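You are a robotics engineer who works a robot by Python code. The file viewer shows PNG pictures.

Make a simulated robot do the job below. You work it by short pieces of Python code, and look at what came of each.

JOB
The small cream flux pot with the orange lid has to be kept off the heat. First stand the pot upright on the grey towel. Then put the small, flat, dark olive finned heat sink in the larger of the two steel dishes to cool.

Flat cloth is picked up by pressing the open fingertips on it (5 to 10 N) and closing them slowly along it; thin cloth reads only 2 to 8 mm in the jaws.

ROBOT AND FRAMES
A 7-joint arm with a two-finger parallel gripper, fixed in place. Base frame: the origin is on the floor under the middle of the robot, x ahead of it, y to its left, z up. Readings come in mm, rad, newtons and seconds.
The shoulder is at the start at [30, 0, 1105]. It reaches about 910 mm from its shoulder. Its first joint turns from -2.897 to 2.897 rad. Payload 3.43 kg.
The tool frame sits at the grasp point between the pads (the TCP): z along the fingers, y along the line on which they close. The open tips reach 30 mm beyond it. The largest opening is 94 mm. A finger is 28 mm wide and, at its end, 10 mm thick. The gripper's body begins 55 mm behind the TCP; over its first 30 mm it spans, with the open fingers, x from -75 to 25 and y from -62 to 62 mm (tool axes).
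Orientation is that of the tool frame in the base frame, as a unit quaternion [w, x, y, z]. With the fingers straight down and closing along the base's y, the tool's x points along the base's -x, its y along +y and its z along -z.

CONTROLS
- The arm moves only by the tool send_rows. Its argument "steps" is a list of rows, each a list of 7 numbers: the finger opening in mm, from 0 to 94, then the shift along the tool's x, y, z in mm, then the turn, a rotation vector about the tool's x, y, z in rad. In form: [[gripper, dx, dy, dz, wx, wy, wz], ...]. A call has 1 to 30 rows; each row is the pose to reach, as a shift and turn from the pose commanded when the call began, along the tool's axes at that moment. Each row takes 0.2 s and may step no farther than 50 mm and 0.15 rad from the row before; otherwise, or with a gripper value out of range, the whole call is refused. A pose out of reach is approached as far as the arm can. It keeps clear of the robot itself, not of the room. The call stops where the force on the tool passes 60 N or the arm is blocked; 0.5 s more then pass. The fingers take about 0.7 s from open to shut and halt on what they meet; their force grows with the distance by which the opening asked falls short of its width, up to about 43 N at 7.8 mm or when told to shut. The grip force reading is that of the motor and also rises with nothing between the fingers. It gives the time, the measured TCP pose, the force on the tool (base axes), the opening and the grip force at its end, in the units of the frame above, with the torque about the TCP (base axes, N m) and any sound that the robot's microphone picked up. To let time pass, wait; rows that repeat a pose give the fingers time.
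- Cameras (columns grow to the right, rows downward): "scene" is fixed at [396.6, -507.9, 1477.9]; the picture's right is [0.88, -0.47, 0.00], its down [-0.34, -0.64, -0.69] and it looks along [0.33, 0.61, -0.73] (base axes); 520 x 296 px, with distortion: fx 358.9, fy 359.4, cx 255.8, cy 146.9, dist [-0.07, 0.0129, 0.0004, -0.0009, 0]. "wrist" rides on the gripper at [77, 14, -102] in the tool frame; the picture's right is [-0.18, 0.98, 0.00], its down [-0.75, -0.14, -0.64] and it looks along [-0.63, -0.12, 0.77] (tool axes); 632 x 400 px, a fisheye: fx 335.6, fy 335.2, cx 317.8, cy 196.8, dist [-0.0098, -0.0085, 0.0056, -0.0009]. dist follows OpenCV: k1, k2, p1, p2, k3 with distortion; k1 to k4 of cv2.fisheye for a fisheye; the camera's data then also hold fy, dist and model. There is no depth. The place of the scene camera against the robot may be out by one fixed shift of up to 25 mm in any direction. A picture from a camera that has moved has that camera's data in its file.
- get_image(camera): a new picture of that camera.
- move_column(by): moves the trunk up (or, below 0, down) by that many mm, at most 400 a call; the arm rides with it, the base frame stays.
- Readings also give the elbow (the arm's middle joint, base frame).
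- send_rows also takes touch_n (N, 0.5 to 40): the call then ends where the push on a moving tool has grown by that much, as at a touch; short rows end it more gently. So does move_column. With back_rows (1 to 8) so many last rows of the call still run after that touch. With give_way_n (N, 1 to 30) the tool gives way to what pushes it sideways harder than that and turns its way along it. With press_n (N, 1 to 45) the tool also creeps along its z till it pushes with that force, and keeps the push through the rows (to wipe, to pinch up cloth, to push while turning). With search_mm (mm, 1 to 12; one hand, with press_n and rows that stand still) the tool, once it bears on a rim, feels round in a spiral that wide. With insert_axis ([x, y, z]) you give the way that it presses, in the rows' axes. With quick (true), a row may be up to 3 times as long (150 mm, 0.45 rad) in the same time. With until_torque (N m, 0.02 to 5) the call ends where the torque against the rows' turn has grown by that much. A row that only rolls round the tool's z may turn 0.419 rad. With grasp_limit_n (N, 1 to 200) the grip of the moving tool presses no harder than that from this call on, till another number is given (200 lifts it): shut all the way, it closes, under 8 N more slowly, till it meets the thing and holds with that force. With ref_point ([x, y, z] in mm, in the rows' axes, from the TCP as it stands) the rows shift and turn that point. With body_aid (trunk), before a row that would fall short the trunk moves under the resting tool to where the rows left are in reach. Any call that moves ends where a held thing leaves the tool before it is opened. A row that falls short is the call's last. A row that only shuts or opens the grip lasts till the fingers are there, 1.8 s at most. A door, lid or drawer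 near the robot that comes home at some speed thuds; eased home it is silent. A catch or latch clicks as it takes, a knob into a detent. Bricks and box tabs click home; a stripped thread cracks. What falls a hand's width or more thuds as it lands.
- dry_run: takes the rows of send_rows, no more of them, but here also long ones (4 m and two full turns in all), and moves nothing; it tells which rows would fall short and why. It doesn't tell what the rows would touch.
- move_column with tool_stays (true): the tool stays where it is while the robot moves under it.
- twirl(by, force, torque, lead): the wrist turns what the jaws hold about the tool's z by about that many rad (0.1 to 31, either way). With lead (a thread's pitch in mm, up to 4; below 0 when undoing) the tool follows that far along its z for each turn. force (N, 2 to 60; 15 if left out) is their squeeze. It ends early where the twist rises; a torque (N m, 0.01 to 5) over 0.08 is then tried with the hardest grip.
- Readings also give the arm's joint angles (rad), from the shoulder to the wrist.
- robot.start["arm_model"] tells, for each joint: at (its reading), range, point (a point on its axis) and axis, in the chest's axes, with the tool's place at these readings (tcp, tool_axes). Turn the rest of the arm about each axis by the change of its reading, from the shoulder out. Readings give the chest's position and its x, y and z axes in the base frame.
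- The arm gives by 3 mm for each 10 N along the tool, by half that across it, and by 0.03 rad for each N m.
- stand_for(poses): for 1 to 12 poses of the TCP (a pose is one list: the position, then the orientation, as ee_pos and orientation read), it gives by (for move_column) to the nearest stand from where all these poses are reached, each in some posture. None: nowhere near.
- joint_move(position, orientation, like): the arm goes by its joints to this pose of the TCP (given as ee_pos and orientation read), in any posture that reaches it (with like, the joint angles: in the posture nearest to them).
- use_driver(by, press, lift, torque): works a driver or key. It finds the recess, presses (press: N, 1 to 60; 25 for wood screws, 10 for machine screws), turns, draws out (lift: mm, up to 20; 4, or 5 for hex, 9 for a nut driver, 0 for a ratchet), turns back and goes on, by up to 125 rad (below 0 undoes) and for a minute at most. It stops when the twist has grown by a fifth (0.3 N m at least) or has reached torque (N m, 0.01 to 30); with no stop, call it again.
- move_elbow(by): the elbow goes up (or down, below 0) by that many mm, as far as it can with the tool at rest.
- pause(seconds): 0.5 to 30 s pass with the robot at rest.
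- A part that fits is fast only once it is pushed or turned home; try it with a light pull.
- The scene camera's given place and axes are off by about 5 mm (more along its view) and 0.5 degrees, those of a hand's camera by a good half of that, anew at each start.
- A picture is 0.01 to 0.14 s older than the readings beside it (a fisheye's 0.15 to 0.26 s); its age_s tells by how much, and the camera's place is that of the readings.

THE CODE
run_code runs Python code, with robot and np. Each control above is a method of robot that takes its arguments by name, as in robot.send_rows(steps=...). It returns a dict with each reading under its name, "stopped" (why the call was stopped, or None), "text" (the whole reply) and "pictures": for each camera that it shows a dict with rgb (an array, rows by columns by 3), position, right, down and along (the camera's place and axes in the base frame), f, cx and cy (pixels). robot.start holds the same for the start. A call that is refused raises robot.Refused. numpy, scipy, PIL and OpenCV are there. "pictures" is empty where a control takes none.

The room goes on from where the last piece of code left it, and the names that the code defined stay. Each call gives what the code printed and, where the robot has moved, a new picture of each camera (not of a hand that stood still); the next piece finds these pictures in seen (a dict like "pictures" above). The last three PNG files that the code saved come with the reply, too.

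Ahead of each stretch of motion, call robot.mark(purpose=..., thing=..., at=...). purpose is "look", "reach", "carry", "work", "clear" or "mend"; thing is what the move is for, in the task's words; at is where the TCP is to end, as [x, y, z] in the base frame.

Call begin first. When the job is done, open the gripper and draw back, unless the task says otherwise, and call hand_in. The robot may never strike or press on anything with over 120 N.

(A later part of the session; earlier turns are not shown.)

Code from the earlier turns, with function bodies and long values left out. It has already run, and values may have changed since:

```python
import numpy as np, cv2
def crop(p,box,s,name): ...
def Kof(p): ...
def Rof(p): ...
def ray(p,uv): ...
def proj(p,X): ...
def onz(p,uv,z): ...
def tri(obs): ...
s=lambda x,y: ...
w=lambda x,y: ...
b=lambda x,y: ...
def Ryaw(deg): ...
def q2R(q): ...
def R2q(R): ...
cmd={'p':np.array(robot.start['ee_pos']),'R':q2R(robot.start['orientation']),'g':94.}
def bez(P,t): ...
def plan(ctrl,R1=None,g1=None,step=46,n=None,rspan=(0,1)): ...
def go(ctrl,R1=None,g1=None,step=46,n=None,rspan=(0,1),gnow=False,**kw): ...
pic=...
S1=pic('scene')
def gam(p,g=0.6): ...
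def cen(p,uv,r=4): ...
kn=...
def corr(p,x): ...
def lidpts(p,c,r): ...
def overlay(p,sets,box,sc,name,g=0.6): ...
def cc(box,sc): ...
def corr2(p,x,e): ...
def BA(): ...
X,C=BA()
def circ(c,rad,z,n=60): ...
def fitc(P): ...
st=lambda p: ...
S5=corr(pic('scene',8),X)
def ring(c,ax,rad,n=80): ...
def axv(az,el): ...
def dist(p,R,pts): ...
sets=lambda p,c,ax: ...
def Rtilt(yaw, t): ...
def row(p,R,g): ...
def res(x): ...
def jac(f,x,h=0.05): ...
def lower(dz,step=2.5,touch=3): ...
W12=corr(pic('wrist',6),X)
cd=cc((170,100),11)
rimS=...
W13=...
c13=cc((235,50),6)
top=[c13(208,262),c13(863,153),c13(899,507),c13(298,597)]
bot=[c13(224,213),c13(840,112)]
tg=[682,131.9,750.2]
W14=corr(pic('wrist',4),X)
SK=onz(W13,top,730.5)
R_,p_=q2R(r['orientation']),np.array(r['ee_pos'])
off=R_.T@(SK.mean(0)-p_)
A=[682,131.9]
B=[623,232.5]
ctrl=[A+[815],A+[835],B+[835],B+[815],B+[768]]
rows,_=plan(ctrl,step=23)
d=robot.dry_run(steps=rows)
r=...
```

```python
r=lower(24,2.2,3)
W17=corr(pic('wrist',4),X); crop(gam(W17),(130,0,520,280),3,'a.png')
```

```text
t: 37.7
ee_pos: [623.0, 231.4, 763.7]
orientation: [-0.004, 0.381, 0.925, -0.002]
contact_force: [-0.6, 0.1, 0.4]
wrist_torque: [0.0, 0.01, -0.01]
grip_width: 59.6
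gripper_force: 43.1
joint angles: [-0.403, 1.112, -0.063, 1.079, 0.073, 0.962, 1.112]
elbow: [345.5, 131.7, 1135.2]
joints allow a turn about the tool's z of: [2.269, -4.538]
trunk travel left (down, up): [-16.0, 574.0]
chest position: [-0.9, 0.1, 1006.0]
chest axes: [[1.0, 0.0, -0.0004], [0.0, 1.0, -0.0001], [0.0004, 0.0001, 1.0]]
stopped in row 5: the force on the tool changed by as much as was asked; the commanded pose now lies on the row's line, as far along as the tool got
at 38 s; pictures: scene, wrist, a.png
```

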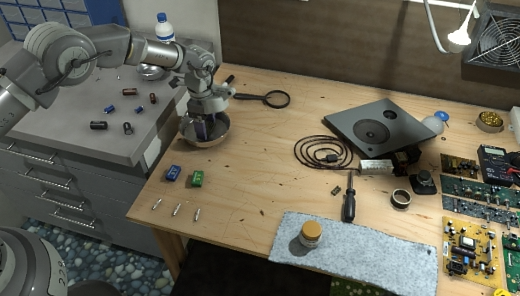

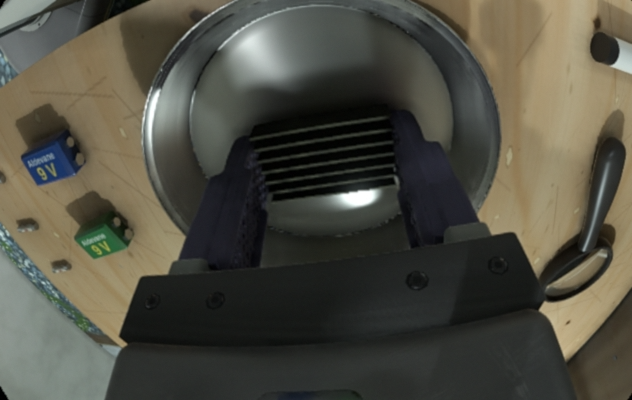

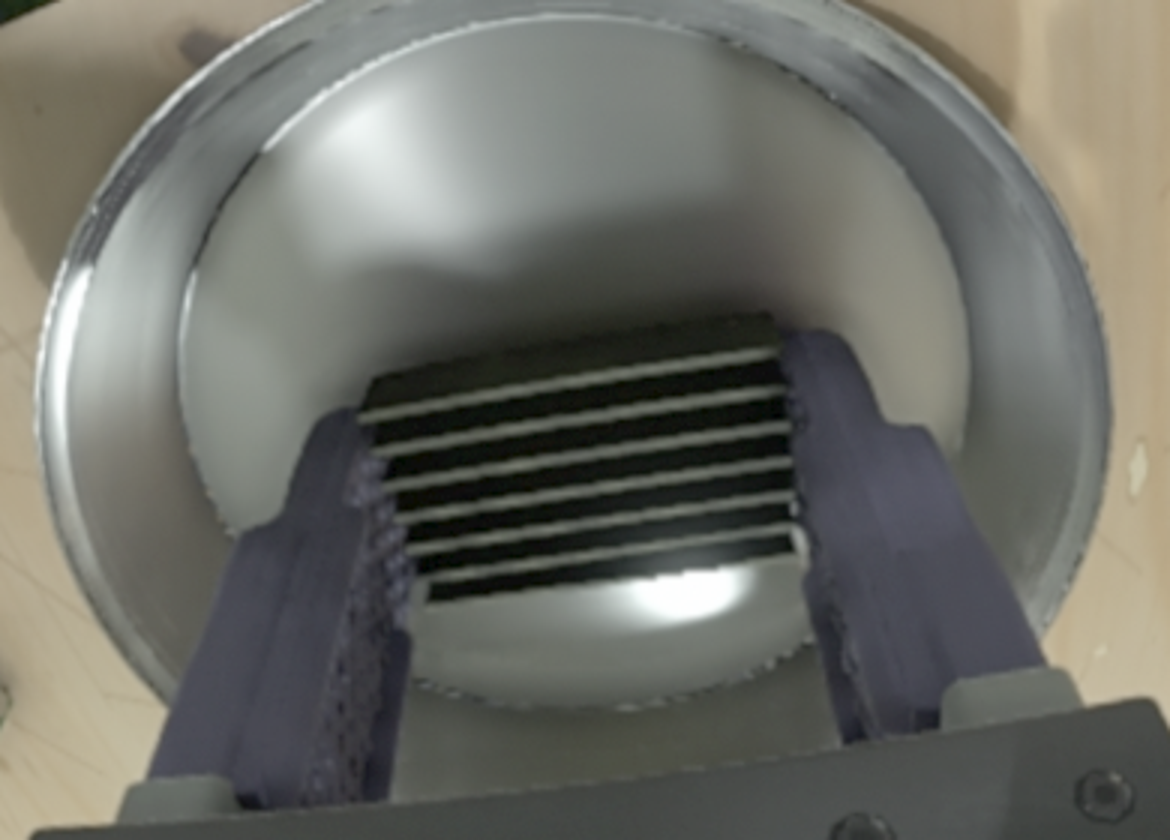

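```python
c17=cc((130,0),3)
flW=[c17(*p) for p in [(182,350),(215,220),(300,112),(430,40),(570,17),(720,40),(840,100),(935,220),(970,370),(205,490),(450,692),(620,707),(790,660)]]
flS=[cd(*p) for p in [(158,360),(175,300),(240,235),(340,193),(455,190),(560,222),(615,275),(630,330)]]
for z in (720,725,730,735,740): print(z,fitc(onz(W17,flW,z)),fitc(onz(S5,flS,z)),onz(S5,cd(392,338),z)[:2])
rW=[c17(*p) for p in [(36,390),(90,210),(220,55),(1000,125),(1090,300),(1110,430),(1060,600),(75,570),(160,700)]]
for z in (755,758,761): print(z,fitc(onz(W17,rW,z)),fitc(onz(S5,rimS,z)))
crop(gam(W12,.7),(0,0,130,80),8,'a.png')
```

```text
720 (array([624.7, 228.5]), np.float64(67.75907030527729)) (array([623.5, 242.7]), np.float64(64.35617342196625)) [624.2 245.2]
725 (array([623. , 230.9]), np.float64(65.41895731308341)) (array([622. , 237.7]), np.float64(63.927270998232736)) [622.6 240.2]
730 (array([621.4, 233.3]), np.float64(63.07884432089494)) (array([620.4, 232.7]), np.float64(63.498368574502045)) [621.  235.2]
735 (array([619.7, 235.7]), np.float64(60.73873132870195)) (array([618.9, 227.7]), np.float64(63.06946615077378)) [619.5 230.2]
740 (array([618. , 238.1]), np.float64(58.398618336512385)) (array([617.3, 222.7]), np.float64(62.64056372704334)) [617.9 225.2]
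755 (array([622.4, 231. ]), np.float64(76.51841379387179)) (array([621.9, 237.7]), np.float64(74.8912522270227))
758 (array([621.1, 232.9]), np.float64(74.42731533950331)) (array([621. , 234.6]), np.float64(74.57712977619049))
761 (array([619.8, 234.7]), np.float64(72.33621688513664)) (array([620. , 231.5]), np.float64(74.26300732535628))
at 38 s; pictures: a.png
```

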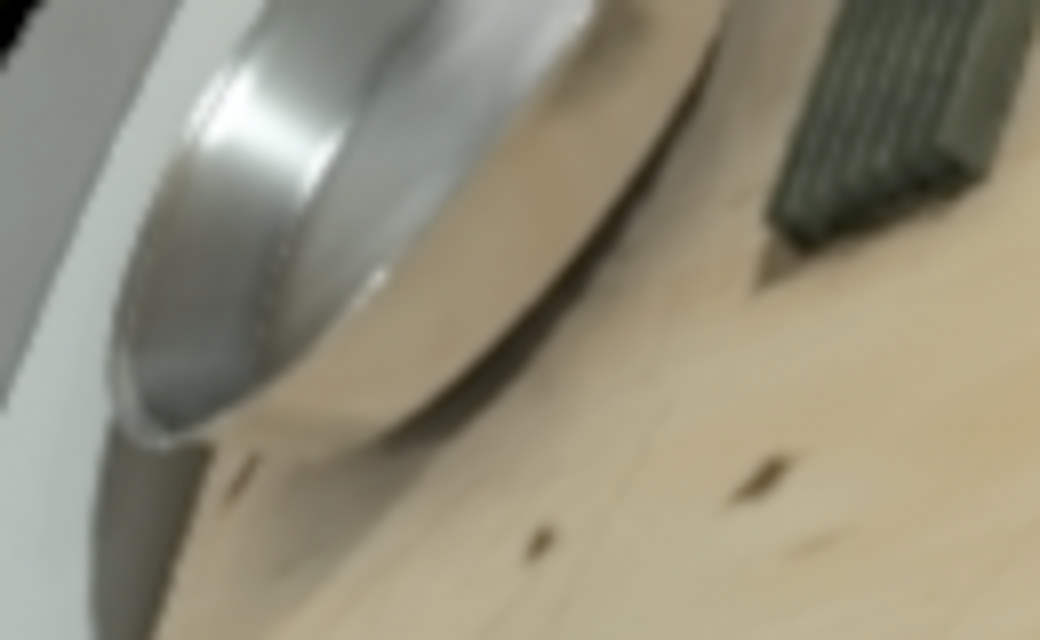

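```python
p=cmd['p']; tg=[600,195,905]
robot.mark(purpose='clear',thing='heat sink',at=tg)
cmd['g']=73.
rows,new=plan([p+[0,0,70],p+[0,0,115],tg],step=35)
r=robot.send_rows(steps=[[73.,0,0,0,0,0,0]]+rows); print(r['text']); cmd.update(new)
W18=corr(pic('wrist',4),X); S18=corr(pic('scene',8),X)
crop(S18,(0,0,520,296),3,'a.png'); crop(gam(W18,.8),(0,0,632,400),2,'b.png')
df=np.abs(S18['rgb'].astype(int)-S1['rgb'].astype(int)).clip(0,85).astype(np.uint8)*3; crop(df,(0,0,520,296),3,'c.png')
```

```text
t: 40.1
ee_pos: [598.0, 194.7, 905.3]
orientation: [-0.002, 0.38, 0.925, 0.0]
contact_force: [0.0, -0.6, 0.2]
wrist_torque: [0.0, -0.02, 0.04]
grip_width: 73.7
gripper_force: 0.1
joint angles: [-0.372, 0.799, -0.077, 1.257, 0.066, 1.091, 1.068]
elbow: [298.1, 102.1, 1233.8]
joints allow a turn about the tool's z of: [2.269, -4.538]
trunk travel left (down, up): [-16.0, 574.0]
chest position: [-1.1, 0.0, 1006.1]
chest axes: [[1.0, 0.0, -0.0002], [0.0, 1.0, 0.0], [0.0002, 0.0, 1.0]]
at 40 s; pictures: scene, wrist, a.png, b.png, c.png
```

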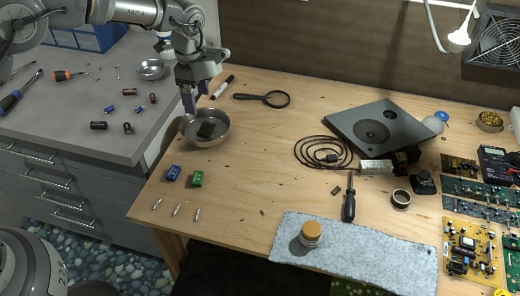

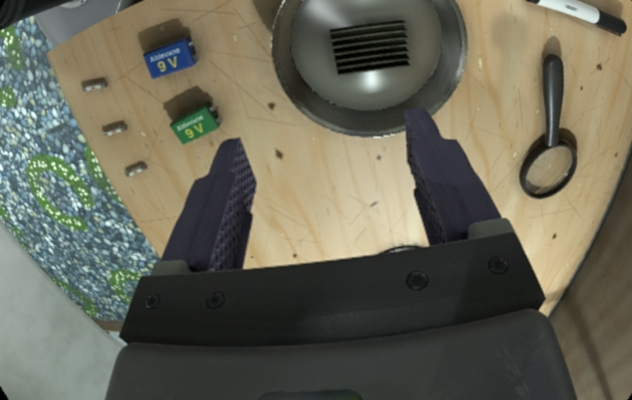

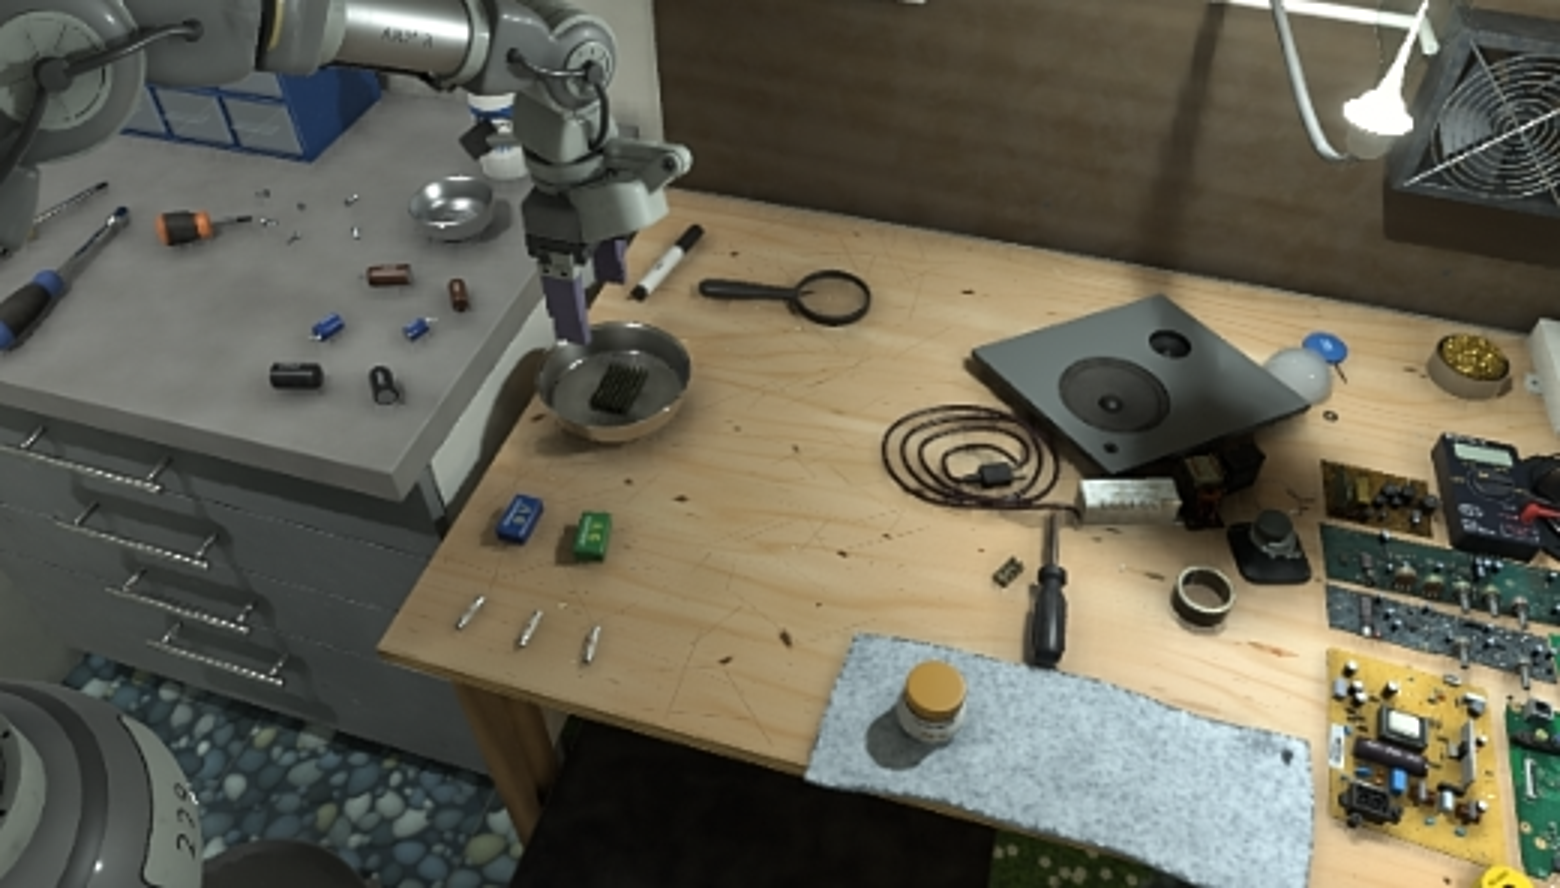

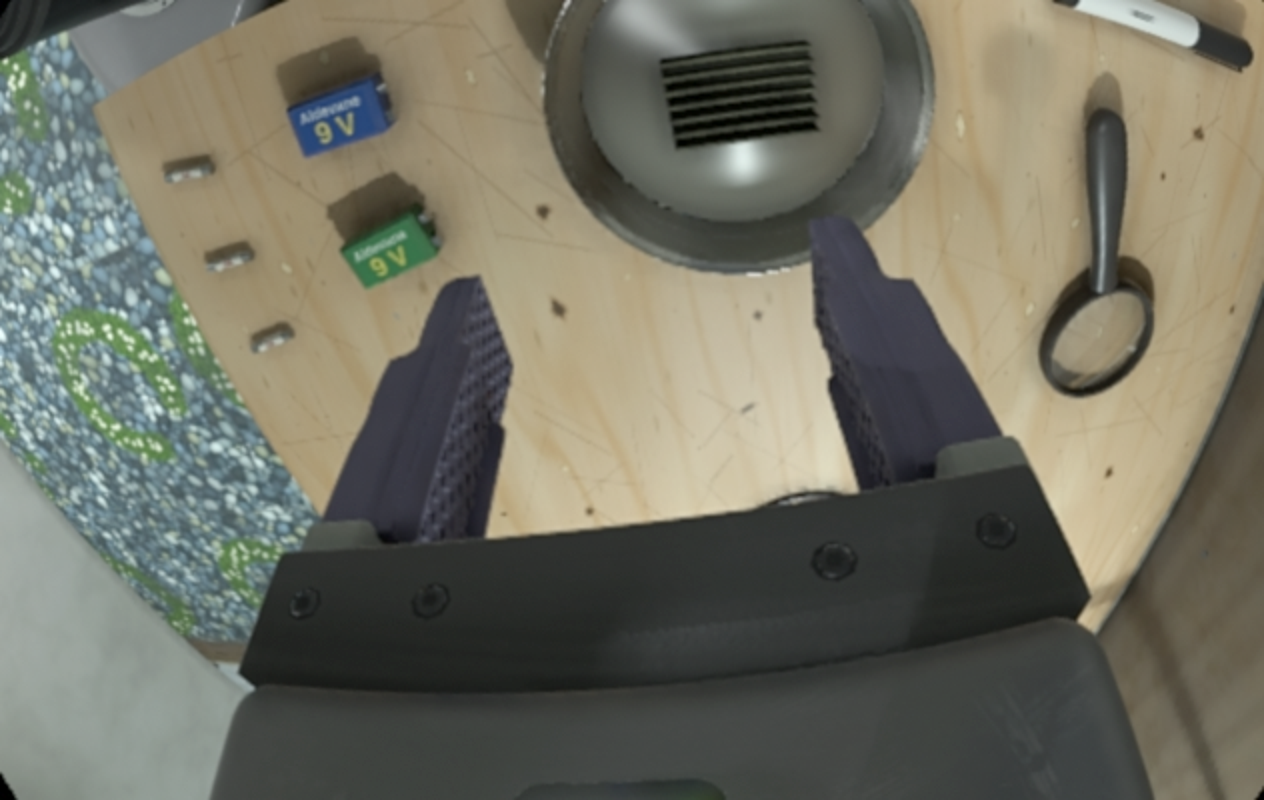

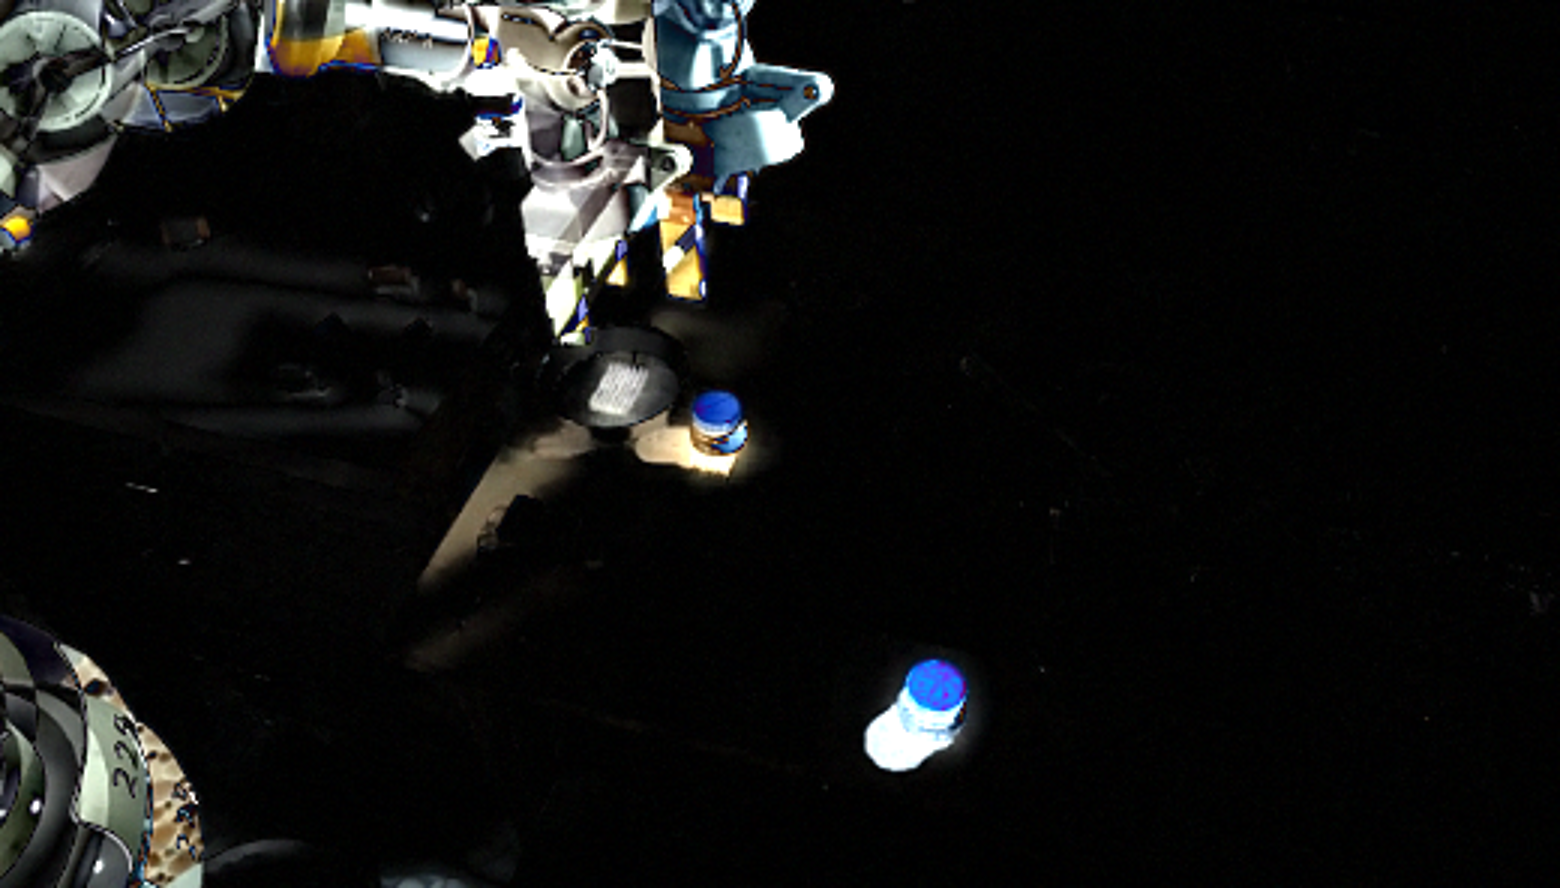

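Request:
hand_in()

```text
Handed in.
```

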